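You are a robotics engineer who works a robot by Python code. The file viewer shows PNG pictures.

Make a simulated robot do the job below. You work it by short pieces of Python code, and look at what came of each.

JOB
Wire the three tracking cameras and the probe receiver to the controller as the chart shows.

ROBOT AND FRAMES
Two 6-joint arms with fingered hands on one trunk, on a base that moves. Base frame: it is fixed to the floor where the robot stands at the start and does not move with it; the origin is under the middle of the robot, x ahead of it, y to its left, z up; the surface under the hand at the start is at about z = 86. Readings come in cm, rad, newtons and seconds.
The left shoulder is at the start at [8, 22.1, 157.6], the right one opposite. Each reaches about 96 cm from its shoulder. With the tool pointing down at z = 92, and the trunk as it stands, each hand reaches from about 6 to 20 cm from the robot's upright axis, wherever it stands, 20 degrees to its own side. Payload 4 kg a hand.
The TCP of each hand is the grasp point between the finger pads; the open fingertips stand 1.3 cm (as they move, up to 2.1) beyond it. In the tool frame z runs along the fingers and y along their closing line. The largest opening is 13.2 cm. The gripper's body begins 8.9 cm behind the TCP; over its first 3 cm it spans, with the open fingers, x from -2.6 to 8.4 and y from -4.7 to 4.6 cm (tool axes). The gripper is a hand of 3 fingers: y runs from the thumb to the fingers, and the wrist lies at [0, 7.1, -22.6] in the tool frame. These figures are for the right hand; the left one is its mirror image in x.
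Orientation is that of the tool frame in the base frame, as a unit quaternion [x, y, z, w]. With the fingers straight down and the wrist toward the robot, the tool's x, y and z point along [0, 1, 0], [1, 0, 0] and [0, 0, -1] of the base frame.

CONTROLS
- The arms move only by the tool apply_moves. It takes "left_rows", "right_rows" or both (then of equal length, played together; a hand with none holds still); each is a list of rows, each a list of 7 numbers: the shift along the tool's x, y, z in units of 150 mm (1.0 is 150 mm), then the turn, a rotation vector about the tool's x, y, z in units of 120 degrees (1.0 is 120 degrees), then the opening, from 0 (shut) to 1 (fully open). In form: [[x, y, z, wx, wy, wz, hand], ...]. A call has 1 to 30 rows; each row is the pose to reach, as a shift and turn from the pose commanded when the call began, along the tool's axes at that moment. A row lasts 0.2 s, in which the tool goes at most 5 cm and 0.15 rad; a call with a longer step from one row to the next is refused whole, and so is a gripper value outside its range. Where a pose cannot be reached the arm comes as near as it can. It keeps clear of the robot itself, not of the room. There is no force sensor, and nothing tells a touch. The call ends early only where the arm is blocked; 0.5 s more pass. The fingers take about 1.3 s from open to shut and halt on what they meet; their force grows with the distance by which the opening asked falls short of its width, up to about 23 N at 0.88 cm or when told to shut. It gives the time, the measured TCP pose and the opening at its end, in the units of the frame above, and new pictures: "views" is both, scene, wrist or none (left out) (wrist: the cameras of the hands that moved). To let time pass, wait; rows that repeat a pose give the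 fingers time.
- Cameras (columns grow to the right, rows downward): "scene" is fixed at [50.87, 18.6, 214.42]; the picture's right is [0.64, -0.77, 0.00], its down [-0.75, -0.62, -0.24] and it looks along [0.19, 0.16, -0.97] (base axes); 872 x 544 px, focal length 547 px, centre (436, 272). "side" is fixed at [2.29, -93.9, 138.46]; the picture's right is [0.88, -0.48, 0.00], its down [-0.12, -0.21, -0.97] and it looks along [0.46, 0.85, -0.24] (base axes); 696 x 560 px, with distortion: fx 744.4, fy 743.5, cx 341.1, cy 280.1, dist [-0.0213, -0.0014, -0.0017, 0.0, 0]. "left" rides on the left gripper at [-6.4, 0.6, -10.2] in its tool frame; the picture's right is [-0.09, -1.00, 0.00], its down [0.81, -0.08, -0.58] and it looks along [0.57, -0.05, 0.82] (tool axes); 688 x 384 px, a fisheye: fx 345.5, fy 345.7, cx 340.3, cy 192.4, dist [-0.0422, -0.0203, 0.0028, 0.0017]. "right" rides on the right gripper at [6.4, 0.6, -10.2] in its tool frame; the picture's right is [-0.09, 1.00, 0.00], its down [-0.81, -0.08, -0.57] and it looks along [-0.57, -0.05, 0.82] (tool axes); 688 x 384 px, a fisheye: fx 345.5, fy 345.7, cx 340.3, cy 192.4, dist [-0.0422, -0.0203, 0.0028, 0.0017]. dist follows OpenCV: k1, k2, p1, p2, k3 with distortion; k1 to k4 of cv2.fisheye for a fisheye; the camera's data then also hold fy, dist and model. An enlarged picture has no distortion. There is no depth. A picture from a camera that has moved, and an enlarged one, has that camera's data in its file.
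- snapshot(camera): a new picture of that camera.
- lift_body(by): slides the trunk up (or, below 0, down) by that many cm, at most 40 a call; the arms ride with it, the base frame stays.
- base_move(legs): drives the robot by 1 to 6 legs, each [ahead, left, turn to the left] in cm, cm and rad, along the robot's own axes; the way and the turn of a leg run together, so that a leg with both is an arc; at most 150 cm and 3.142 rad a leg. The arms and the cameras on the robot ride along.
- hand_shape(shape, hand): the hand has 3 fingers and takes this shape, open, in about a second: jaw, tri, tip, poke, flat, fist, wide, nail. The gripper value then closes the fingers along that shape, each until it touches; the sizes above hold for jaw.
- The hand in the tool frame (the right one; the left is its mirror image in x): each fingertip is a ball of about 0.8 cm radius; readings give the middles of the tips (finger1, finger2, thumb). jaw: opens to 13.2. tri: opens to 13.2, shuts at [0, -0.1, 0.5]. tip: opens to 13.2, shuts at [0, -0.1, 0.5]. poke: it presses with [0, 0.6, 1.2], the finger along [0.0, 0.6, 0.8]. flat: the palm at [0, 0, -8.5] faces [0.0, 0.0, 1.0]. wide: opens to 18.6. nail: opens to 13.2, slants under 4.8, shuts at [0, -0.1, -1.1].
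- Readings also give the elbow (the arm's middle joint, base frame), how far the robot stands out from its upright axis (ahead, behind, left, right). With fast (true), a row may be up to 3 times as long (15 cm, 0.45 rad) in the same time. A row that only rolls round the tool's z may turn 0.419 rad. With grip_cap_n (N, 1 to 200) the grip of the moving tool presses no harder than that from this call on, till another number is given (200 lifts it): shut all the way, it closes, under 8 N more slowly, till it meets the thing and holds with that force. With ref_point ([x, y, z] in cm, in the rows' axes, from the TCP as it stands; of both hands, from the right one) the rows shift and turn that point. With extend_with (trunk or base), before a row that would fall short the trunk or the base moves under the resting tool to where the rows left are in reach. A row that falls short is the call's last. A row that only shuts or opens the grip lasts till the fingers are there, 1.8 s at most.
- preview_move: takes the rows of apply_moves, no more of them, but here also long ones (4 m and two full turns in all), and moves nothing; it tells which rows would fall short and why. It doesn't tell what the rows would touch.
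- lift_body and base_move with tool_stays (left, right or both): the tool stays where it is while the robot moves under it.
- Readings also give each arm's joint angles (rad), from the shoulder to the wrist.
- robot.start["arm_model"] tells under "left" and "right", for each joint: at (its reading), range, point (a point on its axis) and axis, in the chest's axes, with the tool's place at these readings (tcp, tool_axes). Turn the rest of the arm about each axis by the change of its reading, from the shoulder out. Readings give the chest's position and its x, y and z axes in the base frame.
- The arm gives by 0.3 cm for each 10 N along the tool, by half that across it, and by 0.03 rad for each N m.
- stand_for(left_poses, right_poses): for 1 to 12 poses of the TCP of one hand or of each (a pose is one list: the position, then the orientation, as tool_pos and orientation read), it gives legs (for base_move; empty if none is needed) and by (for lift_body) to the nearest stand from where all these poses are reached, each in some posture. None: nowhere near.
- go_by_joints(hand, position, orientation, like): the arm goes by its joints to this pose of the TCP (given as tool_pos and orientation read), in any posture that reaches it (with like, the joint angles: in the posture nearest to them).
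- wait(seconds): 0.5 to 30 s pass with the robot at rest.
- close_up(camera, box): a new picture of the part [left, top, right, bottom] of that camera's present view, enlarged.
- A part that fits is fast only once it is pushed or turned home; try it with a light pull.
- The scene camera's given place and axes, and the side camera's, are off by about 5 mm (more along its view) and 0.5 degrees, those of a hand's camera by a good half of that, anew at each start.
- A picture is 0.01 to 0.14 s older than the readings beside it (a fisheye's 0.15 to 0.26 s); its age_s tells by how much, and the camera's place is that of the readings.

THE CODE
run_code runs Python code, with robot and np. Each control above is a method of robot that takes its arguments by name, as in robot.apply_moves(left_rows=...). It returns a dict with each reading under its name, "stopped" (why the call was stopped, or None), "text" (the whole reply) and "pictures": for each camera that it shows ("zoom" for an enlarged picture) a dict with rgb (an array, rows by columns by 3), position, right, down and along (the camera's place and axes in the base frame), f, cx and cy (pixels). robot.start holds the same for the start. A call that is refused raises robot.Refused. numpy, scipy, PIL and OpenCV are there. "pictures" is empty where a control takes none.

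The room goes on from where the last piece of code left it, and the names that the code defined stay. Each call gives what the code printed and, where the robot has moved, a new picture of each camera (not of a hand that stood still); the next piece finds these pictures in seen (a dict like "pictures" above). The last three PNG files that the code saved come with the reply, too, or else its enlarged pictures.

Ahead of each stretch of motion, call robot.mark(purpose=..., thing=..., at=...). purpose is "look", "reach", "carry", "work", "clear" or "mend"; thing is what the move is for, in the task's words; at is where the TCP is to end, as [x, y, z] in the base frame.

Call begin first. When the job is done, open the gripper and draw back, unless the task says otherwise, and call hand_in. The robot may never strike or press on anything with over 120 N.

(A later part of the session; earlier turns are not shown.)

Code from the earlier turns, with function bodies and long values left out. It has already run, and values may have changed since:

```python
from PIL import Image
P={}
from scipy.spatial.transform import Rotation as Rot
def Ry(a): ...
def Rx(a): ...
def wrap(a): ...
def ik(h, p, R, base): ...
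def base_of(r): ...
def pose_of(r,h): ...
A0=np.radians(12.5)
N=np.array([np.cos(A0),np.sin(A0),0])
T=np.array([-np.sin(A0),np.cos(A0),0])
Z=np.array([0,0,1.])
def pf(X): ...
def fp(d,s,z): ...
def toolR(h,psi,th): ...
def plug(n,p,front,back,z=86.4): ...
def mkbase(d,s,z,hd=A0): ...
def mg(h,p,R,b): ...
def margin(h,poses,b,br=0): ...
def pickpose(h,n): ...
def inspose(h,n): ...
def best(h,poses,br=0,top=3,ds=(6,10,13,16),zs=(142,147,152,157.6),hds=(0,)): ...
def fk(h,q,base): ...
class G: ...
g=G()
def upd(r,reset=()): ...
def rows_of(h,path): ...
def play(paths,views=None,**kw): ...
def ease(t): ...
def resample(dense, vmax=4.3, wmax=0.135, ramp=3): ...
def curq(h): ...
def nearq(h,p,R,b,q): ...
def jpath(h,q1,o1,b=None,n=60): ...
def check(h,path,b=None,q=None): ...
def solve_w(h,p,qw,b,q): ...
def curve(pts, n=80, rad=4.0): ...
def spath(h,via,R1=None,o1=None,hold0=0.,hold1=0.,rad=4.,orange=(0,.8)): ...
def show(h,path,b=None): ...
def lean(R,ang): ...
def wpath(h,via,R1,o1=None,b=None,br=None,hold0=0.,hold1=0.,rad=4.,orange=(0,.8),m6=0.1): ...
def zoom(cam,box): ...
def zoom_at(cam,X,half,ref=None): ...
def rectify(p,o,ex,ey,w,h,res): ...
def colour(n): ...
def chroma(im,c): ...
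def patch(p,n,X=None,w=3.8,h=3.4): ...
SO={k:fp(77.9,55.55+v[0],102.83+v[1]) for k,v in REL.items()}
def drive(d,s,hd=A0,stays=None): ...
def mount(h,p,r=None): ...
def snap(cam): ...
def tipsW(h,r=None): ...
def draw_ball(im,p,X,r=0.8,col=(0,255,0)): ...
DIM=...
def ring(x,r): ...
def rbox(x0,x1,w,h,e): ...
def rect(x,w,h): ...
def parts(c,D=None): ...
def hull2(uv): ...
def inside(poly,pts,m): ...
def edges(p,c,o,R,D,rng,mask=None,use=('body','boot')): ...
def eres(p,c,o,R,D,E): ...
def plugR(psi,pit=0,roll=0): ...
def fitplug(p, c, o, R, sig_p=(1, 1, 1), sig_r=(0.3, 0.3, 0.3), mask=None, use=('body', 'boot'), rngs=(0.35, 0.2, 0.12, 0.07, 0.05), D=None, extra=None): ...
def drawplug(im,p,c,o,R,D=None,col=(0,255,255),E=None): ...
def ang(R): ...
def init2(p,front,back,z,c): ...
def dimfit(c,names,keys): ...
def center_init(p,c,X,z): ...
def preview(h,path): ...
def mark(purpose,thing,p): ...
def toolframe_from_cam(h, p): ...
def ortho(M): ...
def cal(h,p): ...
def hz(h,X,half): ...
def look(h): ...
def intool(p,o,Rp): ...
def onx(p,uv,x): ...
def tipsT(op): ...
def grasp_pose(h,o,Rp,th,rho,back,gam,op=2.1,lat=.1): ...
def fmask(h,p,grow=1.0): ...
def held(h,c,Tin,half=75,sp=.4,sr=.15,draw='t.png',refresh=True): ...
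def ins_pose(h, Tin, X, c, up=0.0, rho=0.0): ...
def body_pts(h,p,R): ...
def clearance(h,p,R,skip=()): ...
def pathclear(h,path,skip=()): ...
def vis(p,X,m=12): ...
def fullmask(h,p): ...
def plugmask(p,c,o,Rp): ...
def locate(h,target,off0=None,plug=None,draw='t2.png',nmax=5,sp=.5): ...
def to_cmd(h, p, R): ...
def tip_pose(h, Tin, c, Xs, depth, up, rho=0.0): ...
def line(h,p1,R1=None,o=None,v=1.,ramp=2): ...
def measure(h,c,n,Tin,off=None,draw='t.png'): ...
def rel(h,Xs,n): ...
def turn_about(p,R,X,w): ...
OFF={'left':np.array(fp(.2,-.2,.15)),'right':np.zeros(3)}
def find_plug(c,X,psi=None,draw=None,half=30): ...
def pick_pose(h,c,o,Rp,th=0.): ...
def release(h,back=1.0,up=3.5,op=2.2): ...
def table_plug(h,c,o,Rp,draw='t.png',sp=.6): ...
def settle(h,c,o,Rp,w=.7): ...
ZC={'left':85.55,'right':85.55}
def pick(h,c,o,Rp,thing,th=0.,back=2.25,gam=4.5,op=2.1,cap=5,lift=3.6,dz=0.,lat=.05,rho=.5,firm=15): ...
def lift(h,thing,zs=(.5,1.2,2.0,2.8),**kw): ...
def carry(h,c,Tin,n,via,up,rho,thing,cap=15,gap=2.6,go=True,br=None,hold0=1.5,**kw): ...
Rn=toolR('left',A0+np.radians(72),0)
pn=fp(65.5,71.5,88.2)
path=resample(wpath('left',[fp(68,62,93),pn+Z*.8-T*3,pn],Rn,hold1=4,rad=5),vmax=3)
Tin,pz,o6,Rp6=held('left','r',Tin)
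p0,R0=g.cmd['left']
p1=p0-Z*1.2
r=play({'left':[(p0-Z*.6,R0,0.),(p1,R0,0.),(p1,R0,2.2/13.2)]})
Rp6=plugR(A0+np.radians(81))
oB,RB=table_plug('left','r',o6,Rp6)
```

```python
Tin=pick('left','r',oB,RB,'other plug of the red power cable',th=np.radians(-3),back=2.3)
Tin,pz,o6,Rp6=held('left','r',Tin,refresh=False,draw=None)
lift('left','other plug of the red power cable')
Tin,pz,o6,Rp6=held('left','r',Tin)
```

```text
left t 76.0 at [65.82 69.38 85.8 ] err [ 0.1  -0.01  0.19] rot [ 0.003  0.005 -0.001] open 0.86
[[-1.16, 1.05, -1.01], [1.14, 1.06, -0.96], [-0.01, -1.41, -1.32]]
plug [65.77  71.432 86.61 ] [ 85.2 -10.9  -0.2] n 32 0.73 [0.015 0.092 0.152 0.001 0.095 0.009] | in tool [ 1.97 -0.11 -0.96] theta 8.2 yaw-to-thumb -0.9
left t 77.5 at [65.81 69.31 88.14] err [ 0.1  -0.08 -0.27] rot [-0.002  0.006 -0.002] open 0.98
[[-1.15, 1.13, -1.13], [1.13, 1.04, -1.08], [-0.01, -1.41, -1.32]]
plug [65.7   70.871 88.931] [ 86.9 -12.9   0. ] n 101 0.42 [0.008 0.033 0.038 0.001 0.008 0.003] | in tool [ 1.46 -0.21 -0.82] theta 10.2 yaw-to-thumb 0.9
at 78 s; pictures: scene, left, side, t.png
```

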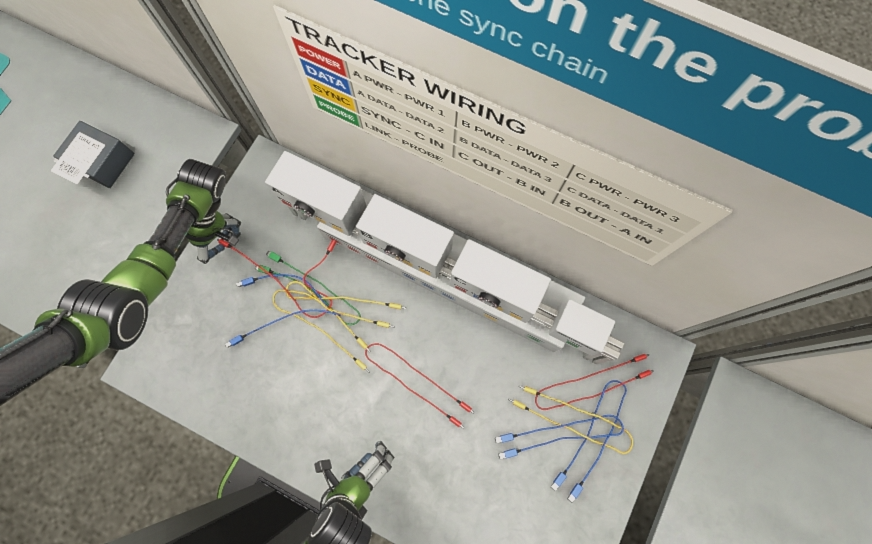

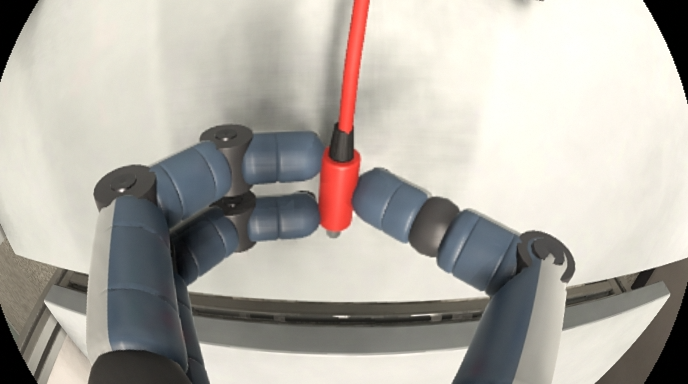

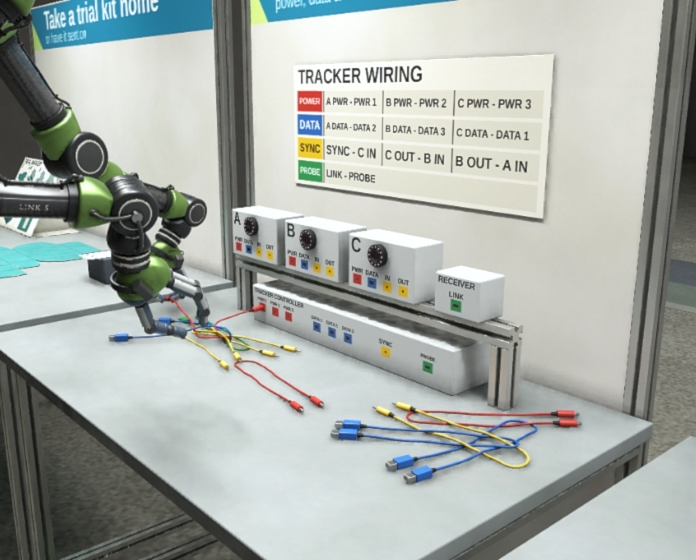

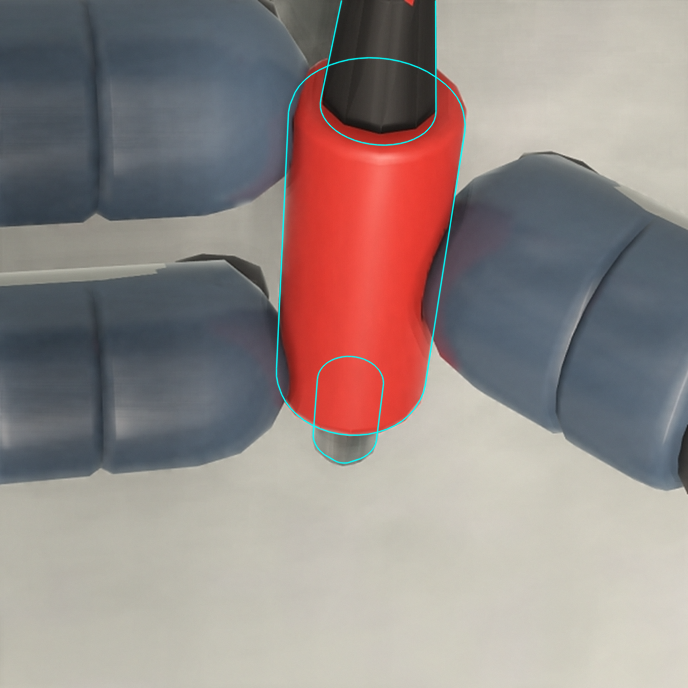

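```python
p0,R0=g.cmd['left'];p1=p0-T*3.2;p1[2]=86.1
mark('mend','red power plug, set down to grip anew',p1)
path=resample(spath('left',[p1+Z*1.0,p1],rad=1),vmax=1.3,ramp=2)
r=play({'left':path+[(p1,R0,0.),(p1,R0,1.9/13.2)]})
o6=o6-T*3.2;o6[2]=86.58
oB,RB=table_plug('left','r',o6,plugR(A0+np.radians(87)))
```

```text
left t 79.9 at [65.86 66.11 85.92] err [ 0.15 -0.08 -0.18] rot [-0.002  0.006 -0.002] open 1.87
table plug [65.7  67.73 86.58] [ 86.1 -10.5  -0.1] 169 0.18 in tool [ 1.51 -0.27 -0.71] tool-cmd [ 0.15 -0.01 -0.16]
at 80 s; pictures: scene, left, side, t.png
```

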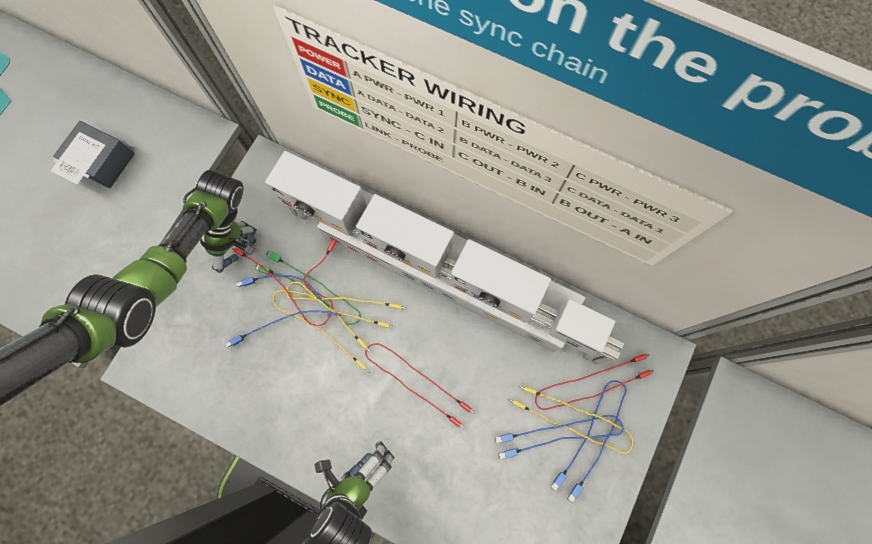

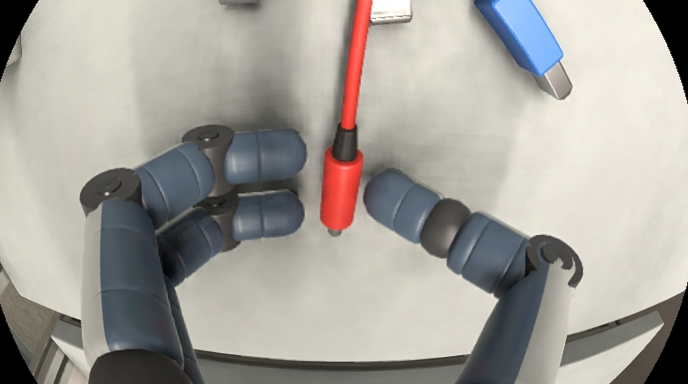

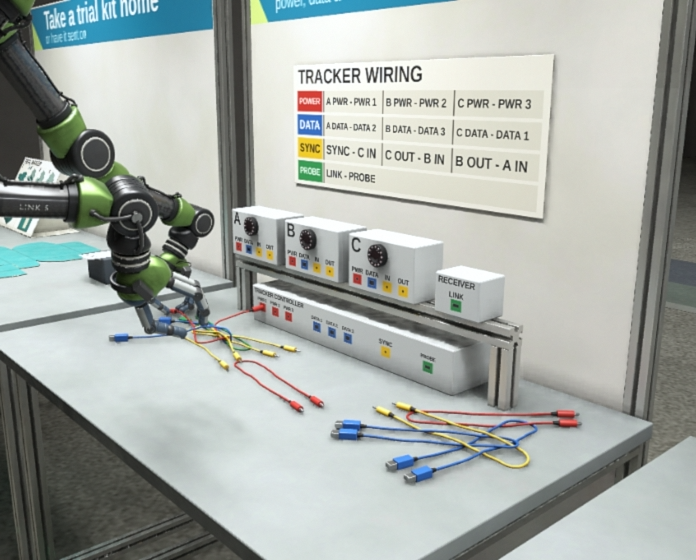

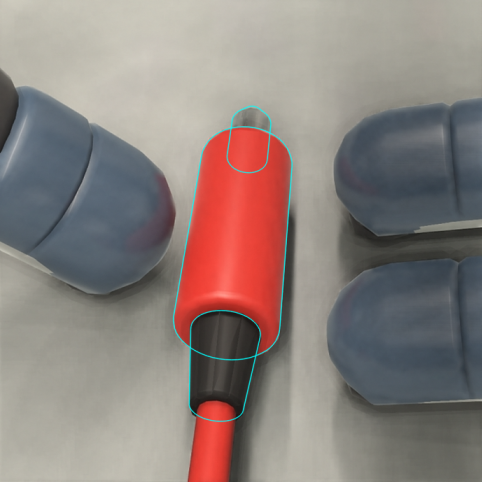

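```python
def repick(h,c,o,Rp,thing,th=0.,back=2.25,gam=4.5,op=2.1,cap=5,dz=0.,lat=.05,rho=.5):
    pg,Rg=grasp_pose(h,o,Rp,th,np.radians(rho),back,np.radians(gam),lat=lat);p1,R1=to_cmd(h,pg,Rg)
    p1[2]=pg[2]-(85.784-ZC[h])+dz
    path=resample(spath(h,[p1+Z*.45,p1],R1,op/13.2,rad=.2,hold1=.4),vmax=.5,wmax=.06,ramp=2)
    mark('mend',thing,p1);r=play({h:path+[(p1,R1,op/13.2),(p1,R1,0.)]},grip_cap_n=cap);print(r[h+'_fingertips']);look(h)
    return intool(g.last[h],o,Rp)
Tin=repick('left','r',oB,RB,'other plug of the red power cable',th=np.radians(-4.5),back=2.3,op=2.0)
Tin,pz,o6,Rp6=held('left','r',Tin,refresh=False,draw=None)
lift('left','other plug of the red power cable')
Tin,pz,o6,Rp6=held('left','r',Tin)
```

```text
left t 81.9 at [65.47 65.35 85.78] err [ 0.08 -0.05  0.13] rot [-0.002  0.001 -0.003] open 0.82
[[-1.16, 0.99, -1.09], [1.22, 1.13, -1.08], [0.05, -1.28, -1.26]]
plug [65.617 67.756 86.644] [ 87.1 -11.3   0.1] n 96 0.33 [0.006 0.028 0.031 0.001 0.007 0.002] | in tool [ 2.24 -0.21 -0.94] theta 6.8 yaw-to-thumb 5.4
left t 83.3 at [65.39 65.27 88.26] err [-0.   -0.12 -0.19] rot [-0.004  0.002  0.   ] open 0.88
[[-1.24, 1.06, -1.1], [1.22, 1.13, -1.08], [0.05, -1.28, -1.26]]
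plug [65.632 67.636 88.962] [ 86.8 -13.7   0. ] n 101 0.33 [0.006 0.028 0.031 0.001 0.006 0.002] | in tool [ 2.25 -0.23 -0.87] theta 9.0 yaw-to-thumb 5.0
at 83 s; pictures: scene, left, side, t.png
```

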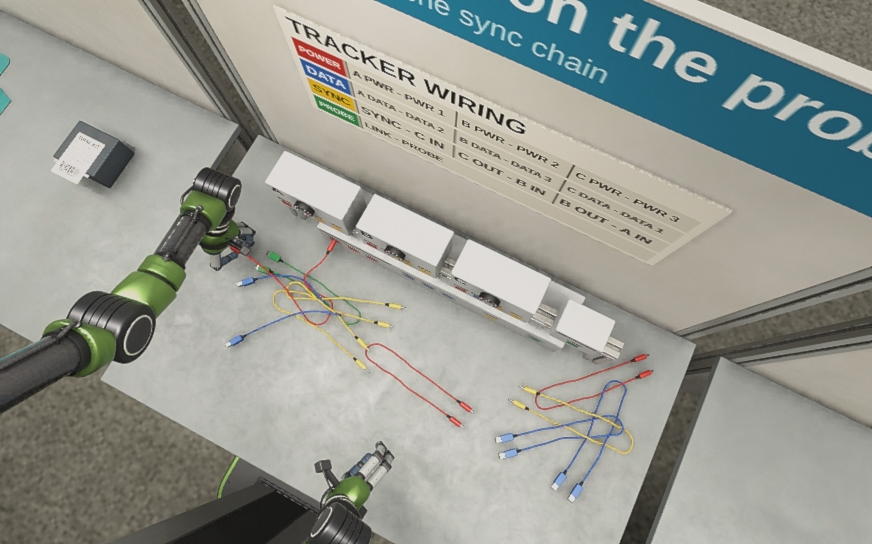

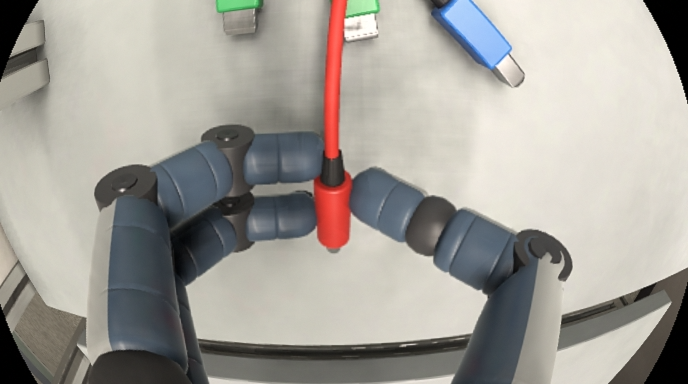

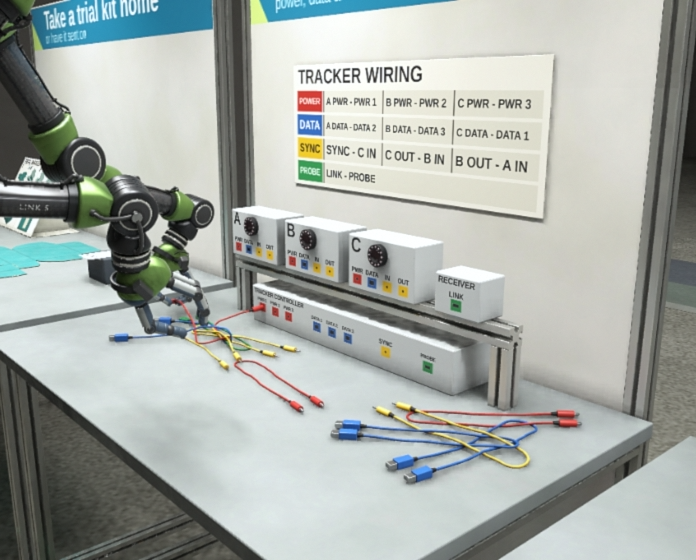

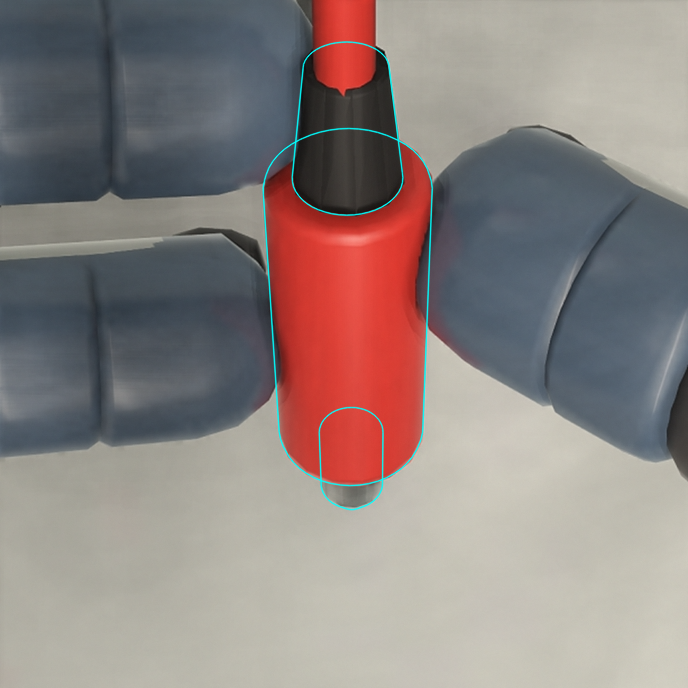

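```python
print(clearance('left',*ins_pose('left',Tin,SO['APWR']+N*.1,'r',0,np.radians(24))))
carry('left','r',Tin,'APWR',[fp(66,59,97)],0,24,'red power plug to camera A PWR',cap=12,vmax=3,wmax=.11)
Tin,Xs,o6,Rp6=measure('left','r','APWR',Tin,OFF['left'])
```

```text
{'dev': 0.24, 'lens': 0.29, 'plugs': 13.88, 'table': 15.47}
left 19 rows; min margin 0.06 jump 0.14 q end [ 0.04  0.18  0.    1.6  -0.28 -1.59 -1.62] tilt max 26 zmin 88.8
{'dev': 3.64, 'lens': 3.19, 'plugs': 14.34, 'table': 2.98}
margin at full depth [0.46, 0.0]
left t 87.5 at [ 72.71  54.82 101.8 ] err [ 0.21 -0.01 -0.09] rot [-0.005 -0.003  0.002] open 0.84
[[-1.22, 0.97, -1.08], [1.23, 1.09, -1.14], [-0.09, -1.19, -1.38]]
plug [ 74.746  55.364 102.925] [  0.5   0.1 -24.3] n 86 0.26 [0.04  0.005 0.024 0.001 0.007 0.002] | in tool [ 2.23 -0.2  -1.  ] theta 8.9 yaw-to-thumb 5.4
socket APWR [ 78.22   55.513 102.901] off [ 0.32  -0.037  0.071] rot [-0.003 -0.005 -0.001] bias 0.006 [('APWR', 56), ('ADATA', 21), ('PWR2', 56)] med 0.14 [0.024 0.002 0.012]
socket - tip (ahead,left,up) [ 2.574  0.142 -0.025]
at 88 s; pictures: scene, left, side, t.png
```

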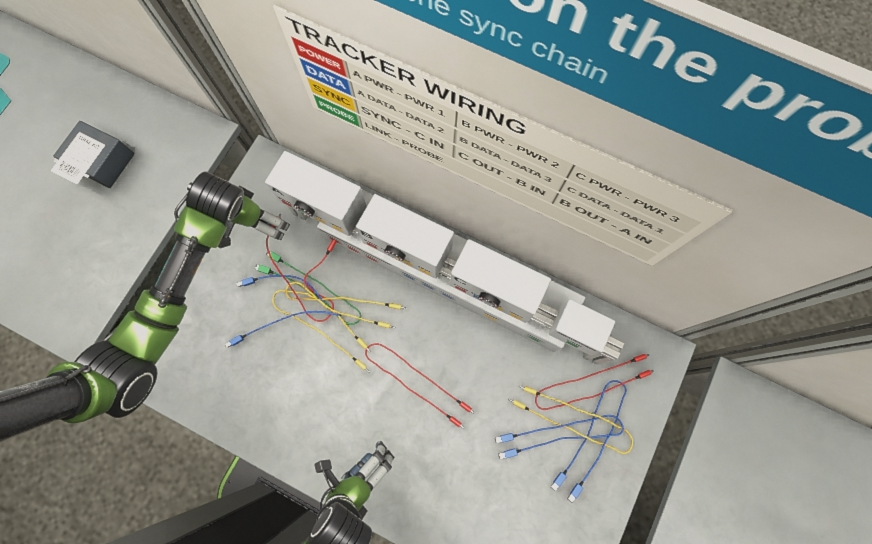

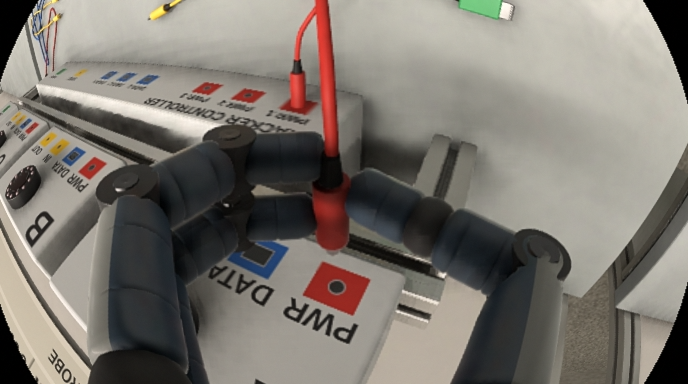

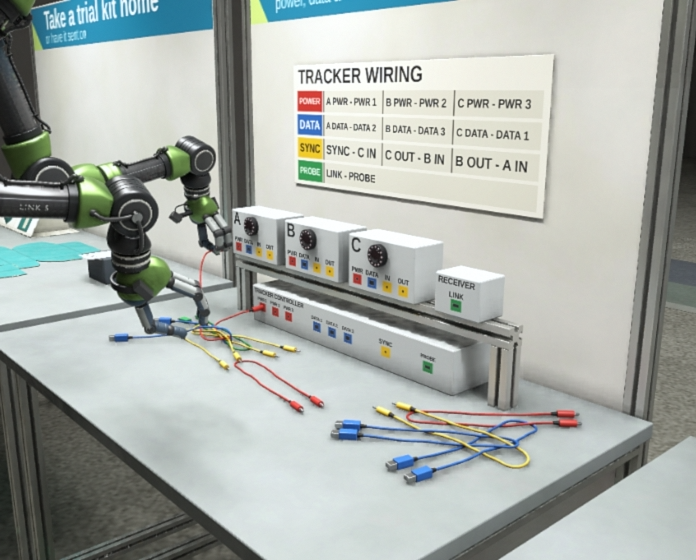

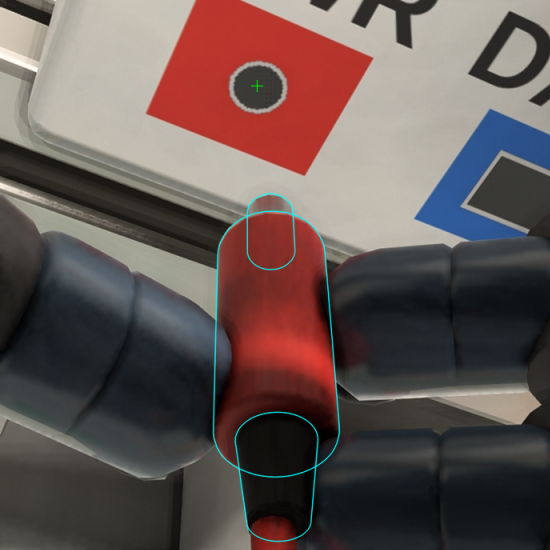

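```python
def give(h):
    # direction in which the tool gives under a push along N, per cm of backward give
    q=curq(h);b=base_of(g.r);p=fk(h,q,b)[0];v=np.zeros(3)
    for i,c in zip((0,1,3,4,5,6),(1,1,1,1.5,1.5,1.5)):
        dq=q.copy();dq[i]+=1e-4;J=(fk(h,dq,b)[0]-p)/1e-4;v+=c*J*(J@N)
    return v/(v@N),v@N
def approach(h,c,n,Tin,Xs,up,rho,thing,gap=.3):
    p1,R1=to_cmd(h,*tip_pose(h,Tin,c,Xs,-gap,np.radians(up),np.radians(rho)));p0=g.cmd[h][0]
    L=(p1-p0)@N
    path=resample(spath(h,[p1-N*min(1.2,L*.55),p1],R1,rad=.8,hold1=min(.8,L*.35)),vmax=1.,wmax=.06,ramp=2)
    mark('carry',thing,p1);play({h:path})
    return measure(h,c,n,Tin,Xs-SO[n])
q_=g.r['left_joint angles'];g.r['left_joint angles']=[-0.332,0.55,0,0.641,-0.717,-1.374,-1.119];print('PWR1 pose',pf(give('left')[0]),give('left')[1]);g.r['left_joint angles']=q_
Tin,Xs,o6,Rp6=approach('left','r','APWR',Tin,Xs,0,25,'red power plug to camera A PWR');print(pf(give('left')[0]),give('left')[1])
```

```text
PWR1 pose [ 1.    -0.23   0.719] 6369.691134674874
left t 88.9 at [ 74.88  54.9  101.65] err [ 0.11 -0.09 -0.23] rot [ 0.001 -0.003  0.001] open 0.84
plug [ 76.888  55.454 102.813] [ -0.2  -0.6 -24.3] n 79 0.28 [0.046 0.006 0.029 0.001 0.007 0.002] | in tool [ 2.23 -0.19 -0.96] theta 9.4 yaw-to-thumb 5.4
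socket APWR [ 78.249  55.444 102.999] off [ 0.349 -0.106  0.169] rot [-0.001 -0.    -0.001] bias 0.008 [('APWR', 46), ('PWR2', 56)] med 0.11 [0.059 0.005 0.035]
socket - tip (ahead,left,up) [ 0.461 -0.008  0.196]
[1.    0.04  0.876] 4350.003582364572
at 89 s; pictures: scene, left, side, t.png
```

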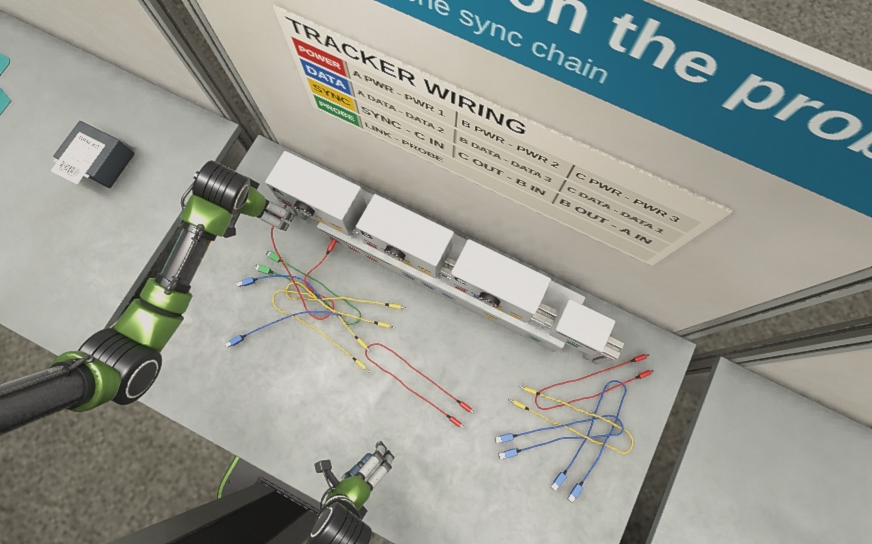

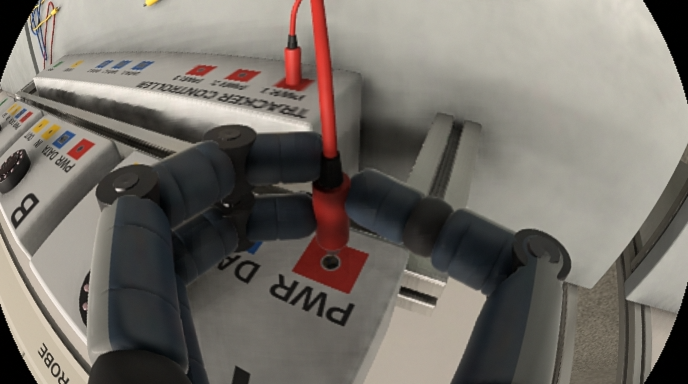

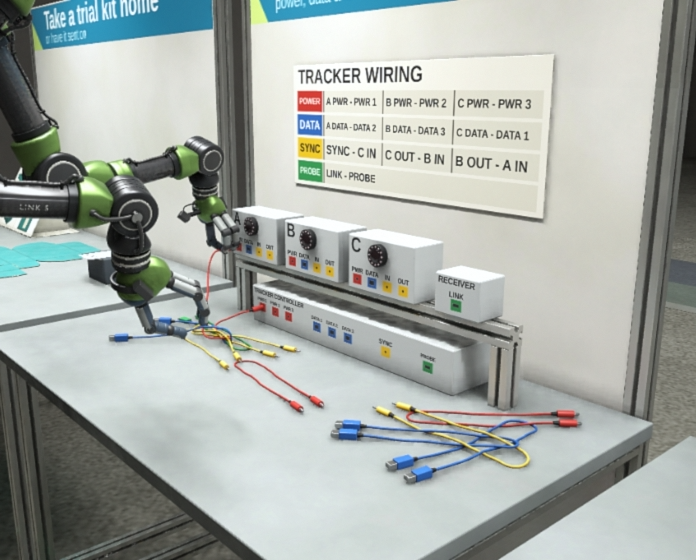

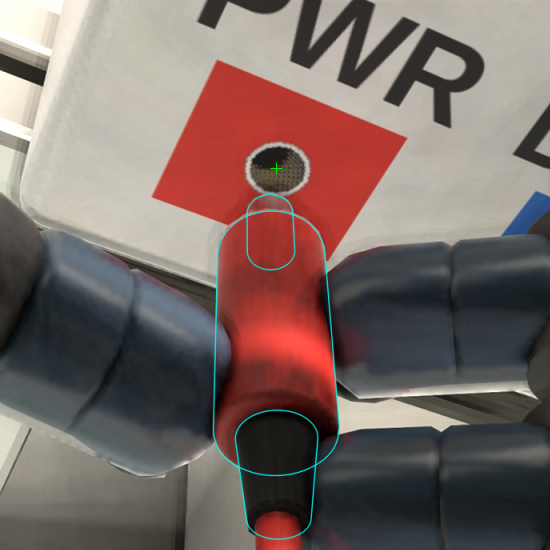

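```python
def enter(h,c,n,Tin,Xs,up,rho,thing,depth=.35,ff=.12,**kw):
    gv,cp=give(h);up=np.radians(up);rho=np.radians(rho)
    t,Rt=g.last[h]['_tool'];gap=(Xs-(t+Rt@(Tin[0]+Tin[1][:,0]*DIM[c]['pl'])))@N
    pa,Ra=to_cmd(h,*tip_pose(h,Tin,c,Xs,-max(.1,gap-.15),up,rho));pb,Rb=to_cmd(h,*tip_pose(h,Tin,c,Xs,depth,up,rho))
    mark('work',thing,pb)
    rows=[(pa+(pb-pa)*t,Rb,0.) for t in(0,.25,.5,.75)]+[(pb+gv*ff*cp/6370,Rb,0.)]
    g.free=pb.copy(),depth      # command that would put the tip at this depth with no load
    play({h:rows},**kw);out=measure(h,c,n,Tin,Xs-SO[n]);return out
def press(h,c,n,Tin,Xs,thing,home,F=.7,cap=18,zf=.8,tilt=0.,draw='t.png'):
    gv,cp=give(h);gv=N+(gv-N)*zf;p0,R0=g.cmd[h];pf_,d0=g.free
    pe=pf_+N*(home-d0);lagv=gv*cp/6370;lag0=p0-pf_;rows=[]
    R1=Rot.from_rotvec(-T*np.radians(tilt)).as_matrix()@R0
    for t,f in[(.15,.45),(.35,.7),(.6,.8),(.85,.85),(1,.93),(1,1)]:
        rows.append((pf_+(pe-pf_)*t+lagv*F*f,Rot.from_rotvec(-T*np.radians(tilt)*t).as_matrix()@R0,0.))
    mark('work',thing,pe);play({h:rows},grip_cap_n=cap);g.free=pe,home;print(g.r[h+'_fingertips'])
    out=measure(h,c,n,Tin,Xs-SO[n],draw=draw);return out
Tin,Xs,o6,Rp6=enter('left','r','APWR',Tin,Xs,0,25,'press red power plug into camera A PWR')
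```

```text
left t 90.2 at [ 75.59  54.89 101.93] err [-0.08 -0.08 -0.19] rot [-0.003  0.004  0.   ] open 0.84
plug [ 77.494  55.472 102.959] [ -0.5  -0.4 -25.1] n 80 0.32 [0.044 0.006 0.027 0.001 0.007 0.002] | in tool [ 2.19 -0.18 -0.97] theta 9.7 yaw-to-thumb 5.1
socket APWR [ 78.213  55.451 102.893] off [ 0.313 -0.099  0.063] rot [-0.002 -0.002 -0.001] bias 0.014 [('APWR', 37), ('AOUT', 30), ('PWR2', 56)] med 0.11 [0.032 0.004 0.02 ]
socket - tip (ahead,left,up) [-0.181 -0.013 -0.058]
at 90 s; pictures: scene, left, side, t.png
```

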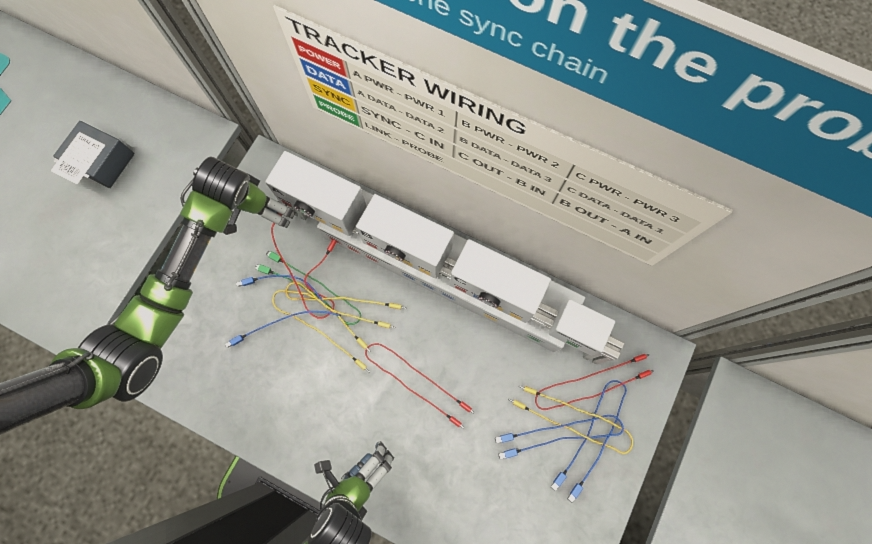

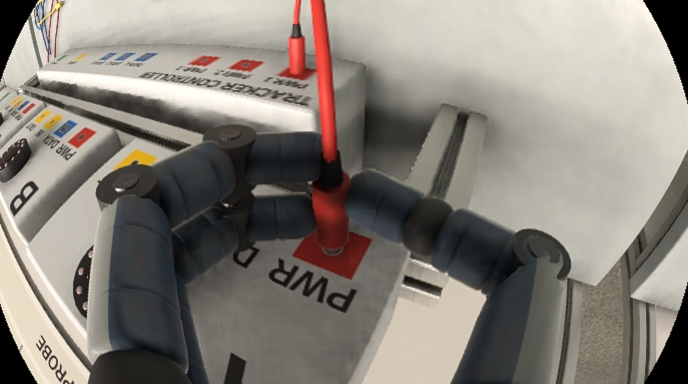

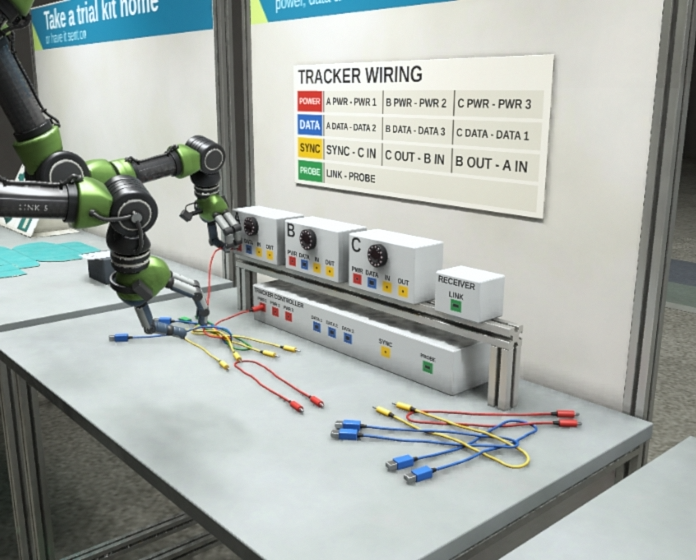

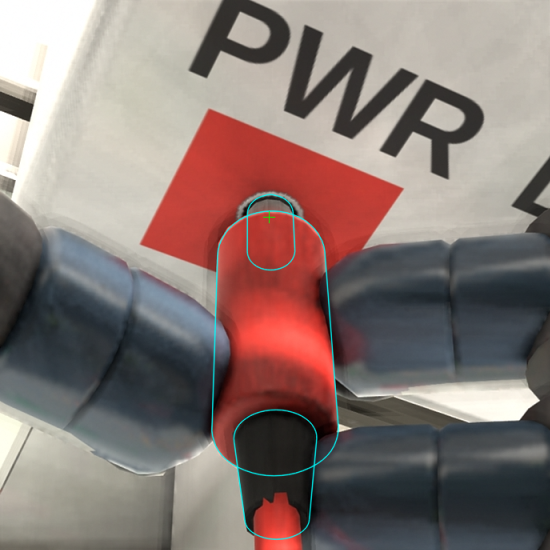

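```python
Tin,Xs,o6,Rp6=press('left','r','APWR',Tin,Xs,'press red power plug into camera A PWR',1.0+.12,F=.75)
print(clearance('left',g.last['left']['_tool'][0]-(Xs-SO['APWR']),g.last['left']['_tool'][1]))
```

```text
left t 91.6 at [ 76.24  54.9  102.01] err [-0.63 -0.08 -0.4 ] rot [-0.004  0.008 -0.001] open 0.69
[[-1.22, 0.97, -1.08], [1.23, 1.09, -1.14], [-0.01, -1.14, -1.34]]
plug [ 78.333  55.503 103.092] [ -0.2  -4.5 -25.1] n 81 0.28 [0.042 0.006 0.025 0.001 0.006 0.002] | in tool [ 2.08 -0.2  -0.86] theta 13.1 yaw-to-thumb 7.0
socket APWR [ 78.546  55.491 102.996] off [ 0.646 -0.059  0.166] rot [-0.002 -0.002 -0.004] bias 0.006 [('APWR', 25), ('AOUT', 51), ('PWR2', 56)] med 0.15 [0.034 0.006 0.019]
socket - tip (ahead,left,up) [-0.684 -0.008 -0.025]
{'dev': 0.39, 'lens': 0.53, 'plugs': 14.04, 'table': 15.56}
at 92 s; pictures: scene, left, side, t.png
```

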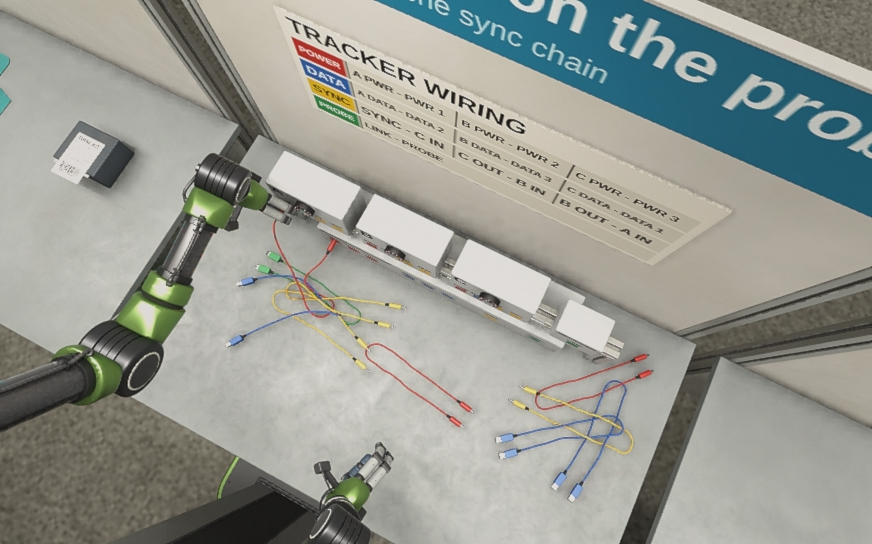

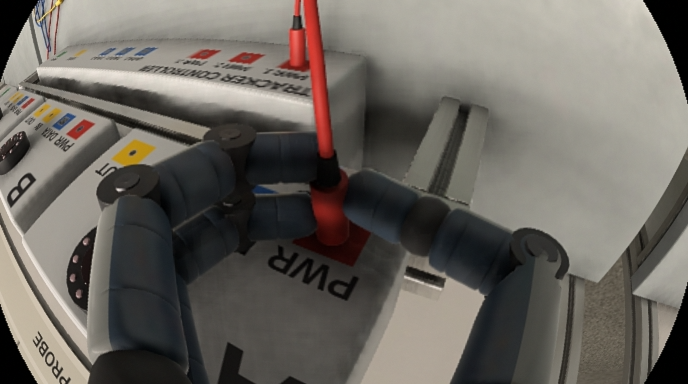

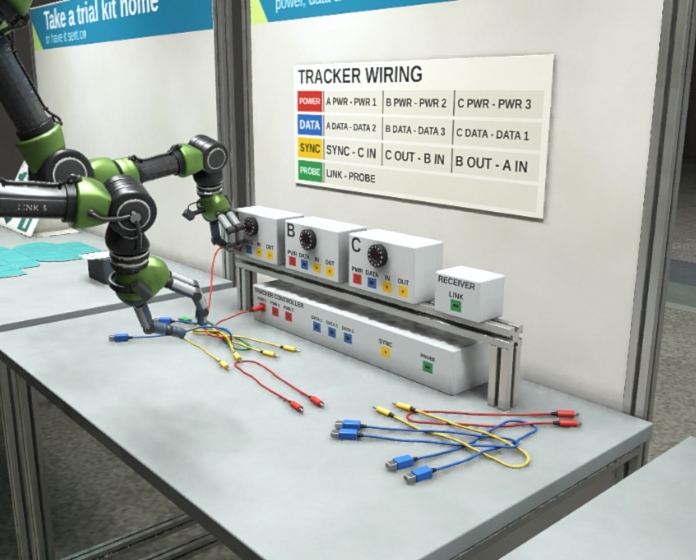

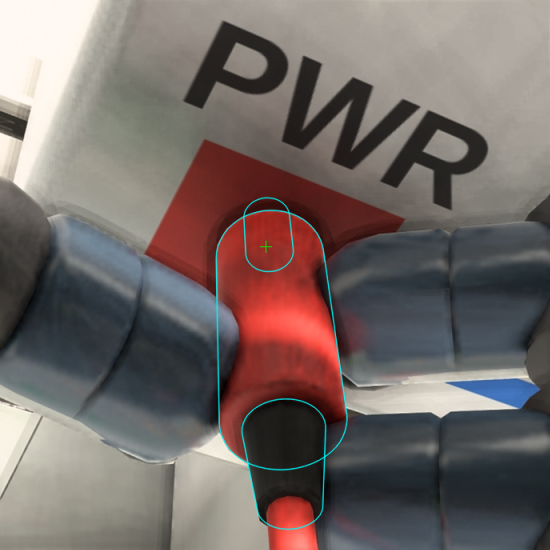

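```python
pn=zoom('scene',[255,140,495,310]);a=P['c_dev']['rgb'].astype(int);b=pn['rgb'].astype(int)
Image.fromarray(np.dstack([a.mean(2),b.mean(2),b.mean(2)]).astype(np.uint8)).save('t.png')
for n in['AOUT','BPWR','COUT','PWR3','PROBE']:
    ps=zoom_at('side',SO[n],45);print(n,pf(patch(ps,n)[0]).round(2))
print(g.r['text'])
```

```text
AOUT [ 77.9   42.62 102.92]
BPWR [ 77.9   34.24 102.91]
COUT [ 77.9    0.62 102.88]
PWR3 [77.9  36.   89.89]
PROBE [77.9  -6.03 89.85]
time_s: 91.6
left_tool_pos: [62.55, 70.1, 102.01]
left_orientation: [0.97, 0.077, 0.108, 0.204]
left_opening: 0.69
left_shape: nail
left_fingertips: [[-1.22, 0.97, -1.08], [1.23, 1.09, -1.14], [-0.01, -1.14, -1.34]]
left_joint angles: [0.03, 0.298, 0.0, 1.445, -0.258, -1.553, -1.609]
left_elbow: [24.4, 63.93, 122.63]
right_tool_pos: [37.05, 22.18, 101.34]
right_orientation: [0.747, 0.559, 0.315, 0.173]
right_opening: 2.68
right_shape: tip
right_fingertips: [[1.22, 2.08, 0.5], [-1.13, 2.23, 0.58], [0.01, -2.2, 0.38]]
right_joint angles: [0.155, -0.855, 0.0, 2.306, 0.279, -1.4, 0.195]
right_elbow: [-6.12, 16.13, 130.2]
left joints allow a turn about the tool's z of: [1.222, -0.873]
trunk travel left (down, up): [-82.9, 1.1]
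robot x, y, heading: [7.38, 37.08, 0.208]
stands out: [62.9, 29.0, 30.5, 30.2]
chest position: [7.01, 37.26, 157.68]
chest axes: [[0.9781, 0.2083, 0.0006], [-0.2083, 0.9781, -0.0003], [-0.0007, 0.0002, 1.0]]
at 92 s; pictures: t.png
```

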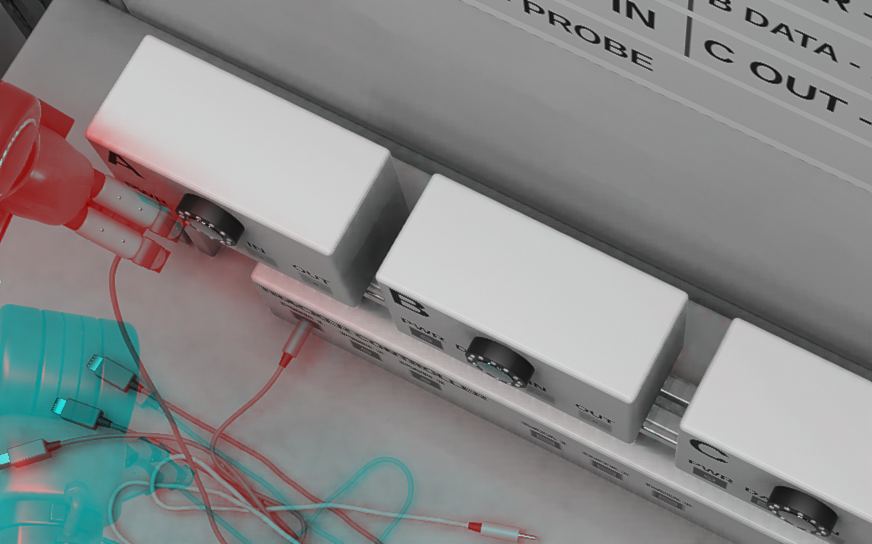

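```python
def nudge(h,c,n,Tin,Xs,fwd,up=0.,left=0.,tilt=0.,cap=None,draw='t.png'):
    p0,R0=g.cmd[h];d=N*fwd+Z*up+T*left;kw={'grip_cap_n':cap} if cap else {}
    Xp=p0+R0@np.array([0,0,-.9]);rows=[]
    for t in(.4,.75,1):
        p_,R_=turn_about(p0,R0,Xp,-T*np.radians(tilt)*t);rows.append((p_+d*t,R_,0.))
    play({h:rows},**kw);print(g.r[h+'_fingertips'])
    return measure(h,c,n,Tin,Xs-SO[n],draw=draw)
Tin,Xs,o6,Rp6=nudge('left','r','APWR',Tin,Xs,.42,-.03,cap=22)
```

```text
left t 92.5 at [ 76.28  54.91 101.99] err [-1.01 -0.07 -0.39] rot [-0.006  0.008 -0.001] open 0.69
[[-1.22, 0.97, -1.08], [1.23, 1.09, -1.14], [-0.01, -1.14, -1.34]]
plug [ 78.337  55.496 103.085] [ -0.5  -4.7 -25.1] n 82 0.3 [0.04  0.006 0.025 0.001 0.006 0.002] | in tool [ 2.04 -0.17 -0.87] theta 13.4 yaw-to-thumb 6.8
socket APWR [ 78.379  55.487 102.999] off [ 0.479 -0.063  0.169] rot [-0.002 -0.002 -0.004] bias 0.005 [('APWR', 23), ('AOUT', 56), ('PWR2', 56)] med 0.16 [0.031 0.006 0.018]
socket - tip (ahead,left,up) [-0.855 -0.001 -0.012]
at 93 s; pictures: scene, side, t.png
```

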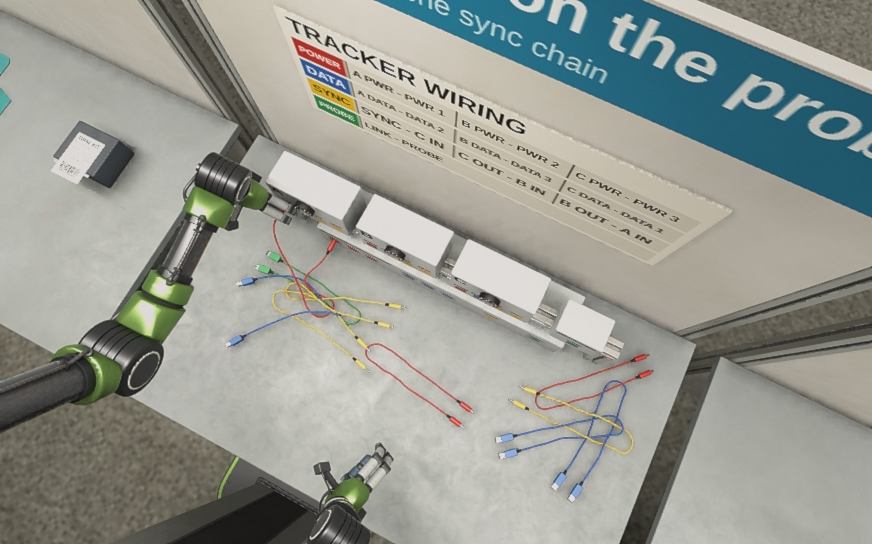

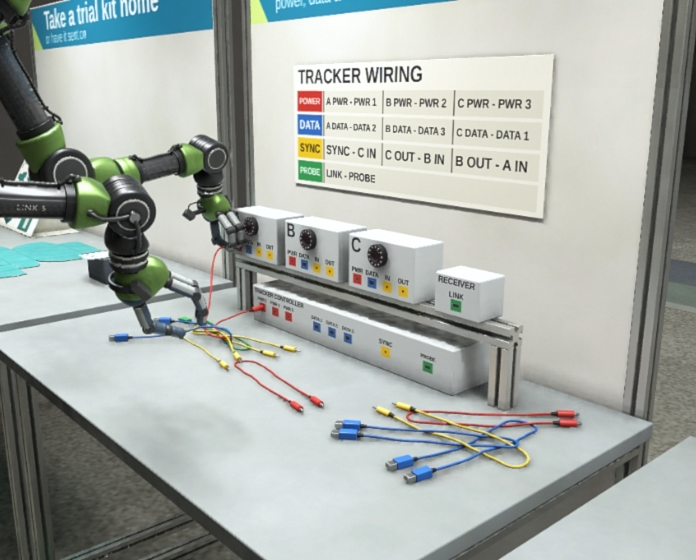

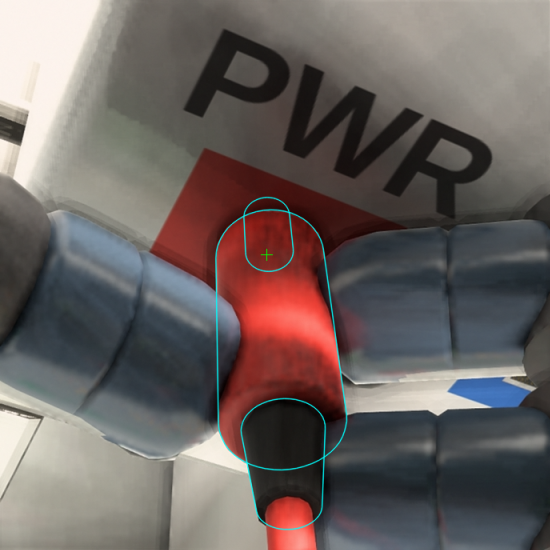

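```python
Tin,Xs,o6,Rp6=nudge('left','r','APWR',Tin,Xs,.3,0.05)
```

```text
left t 93.4 at [ 76.27  54.89 102.04] err [-1.32 -0.09 -0.39] rot [-0.006  0.008 -0.001] open 0.69
[[-1.22, 0.97, -1.08], [1.23, 1.09, -1.14], [-0.01, -1.14, -1.34]]
plug [ 78.155  55.456 103.137] [ -0.3  -4.3 -25. ] n 86 0.29 [0.039 0.006 0.025 0.001 0.006 0.002] | in tool [ 2.03 -0.17 -0.88] theta 12.9 yaw-to-thumb 6.9
socket APWR [ 78.178  55.454 103.064] off [ 0.278 -0.096  0.234] rot [-0.001 -0.002 -0.005] bias 0.006 [('APWR', 23), ('AOUT', 56), ('PWR2', 56)] med 0.16 [0.03  0.006 0.018]
socket - tip (ahead,left,up) [-0.874  0.002 -0.005]
at 93 s; pictures: scene, side, t.png
```

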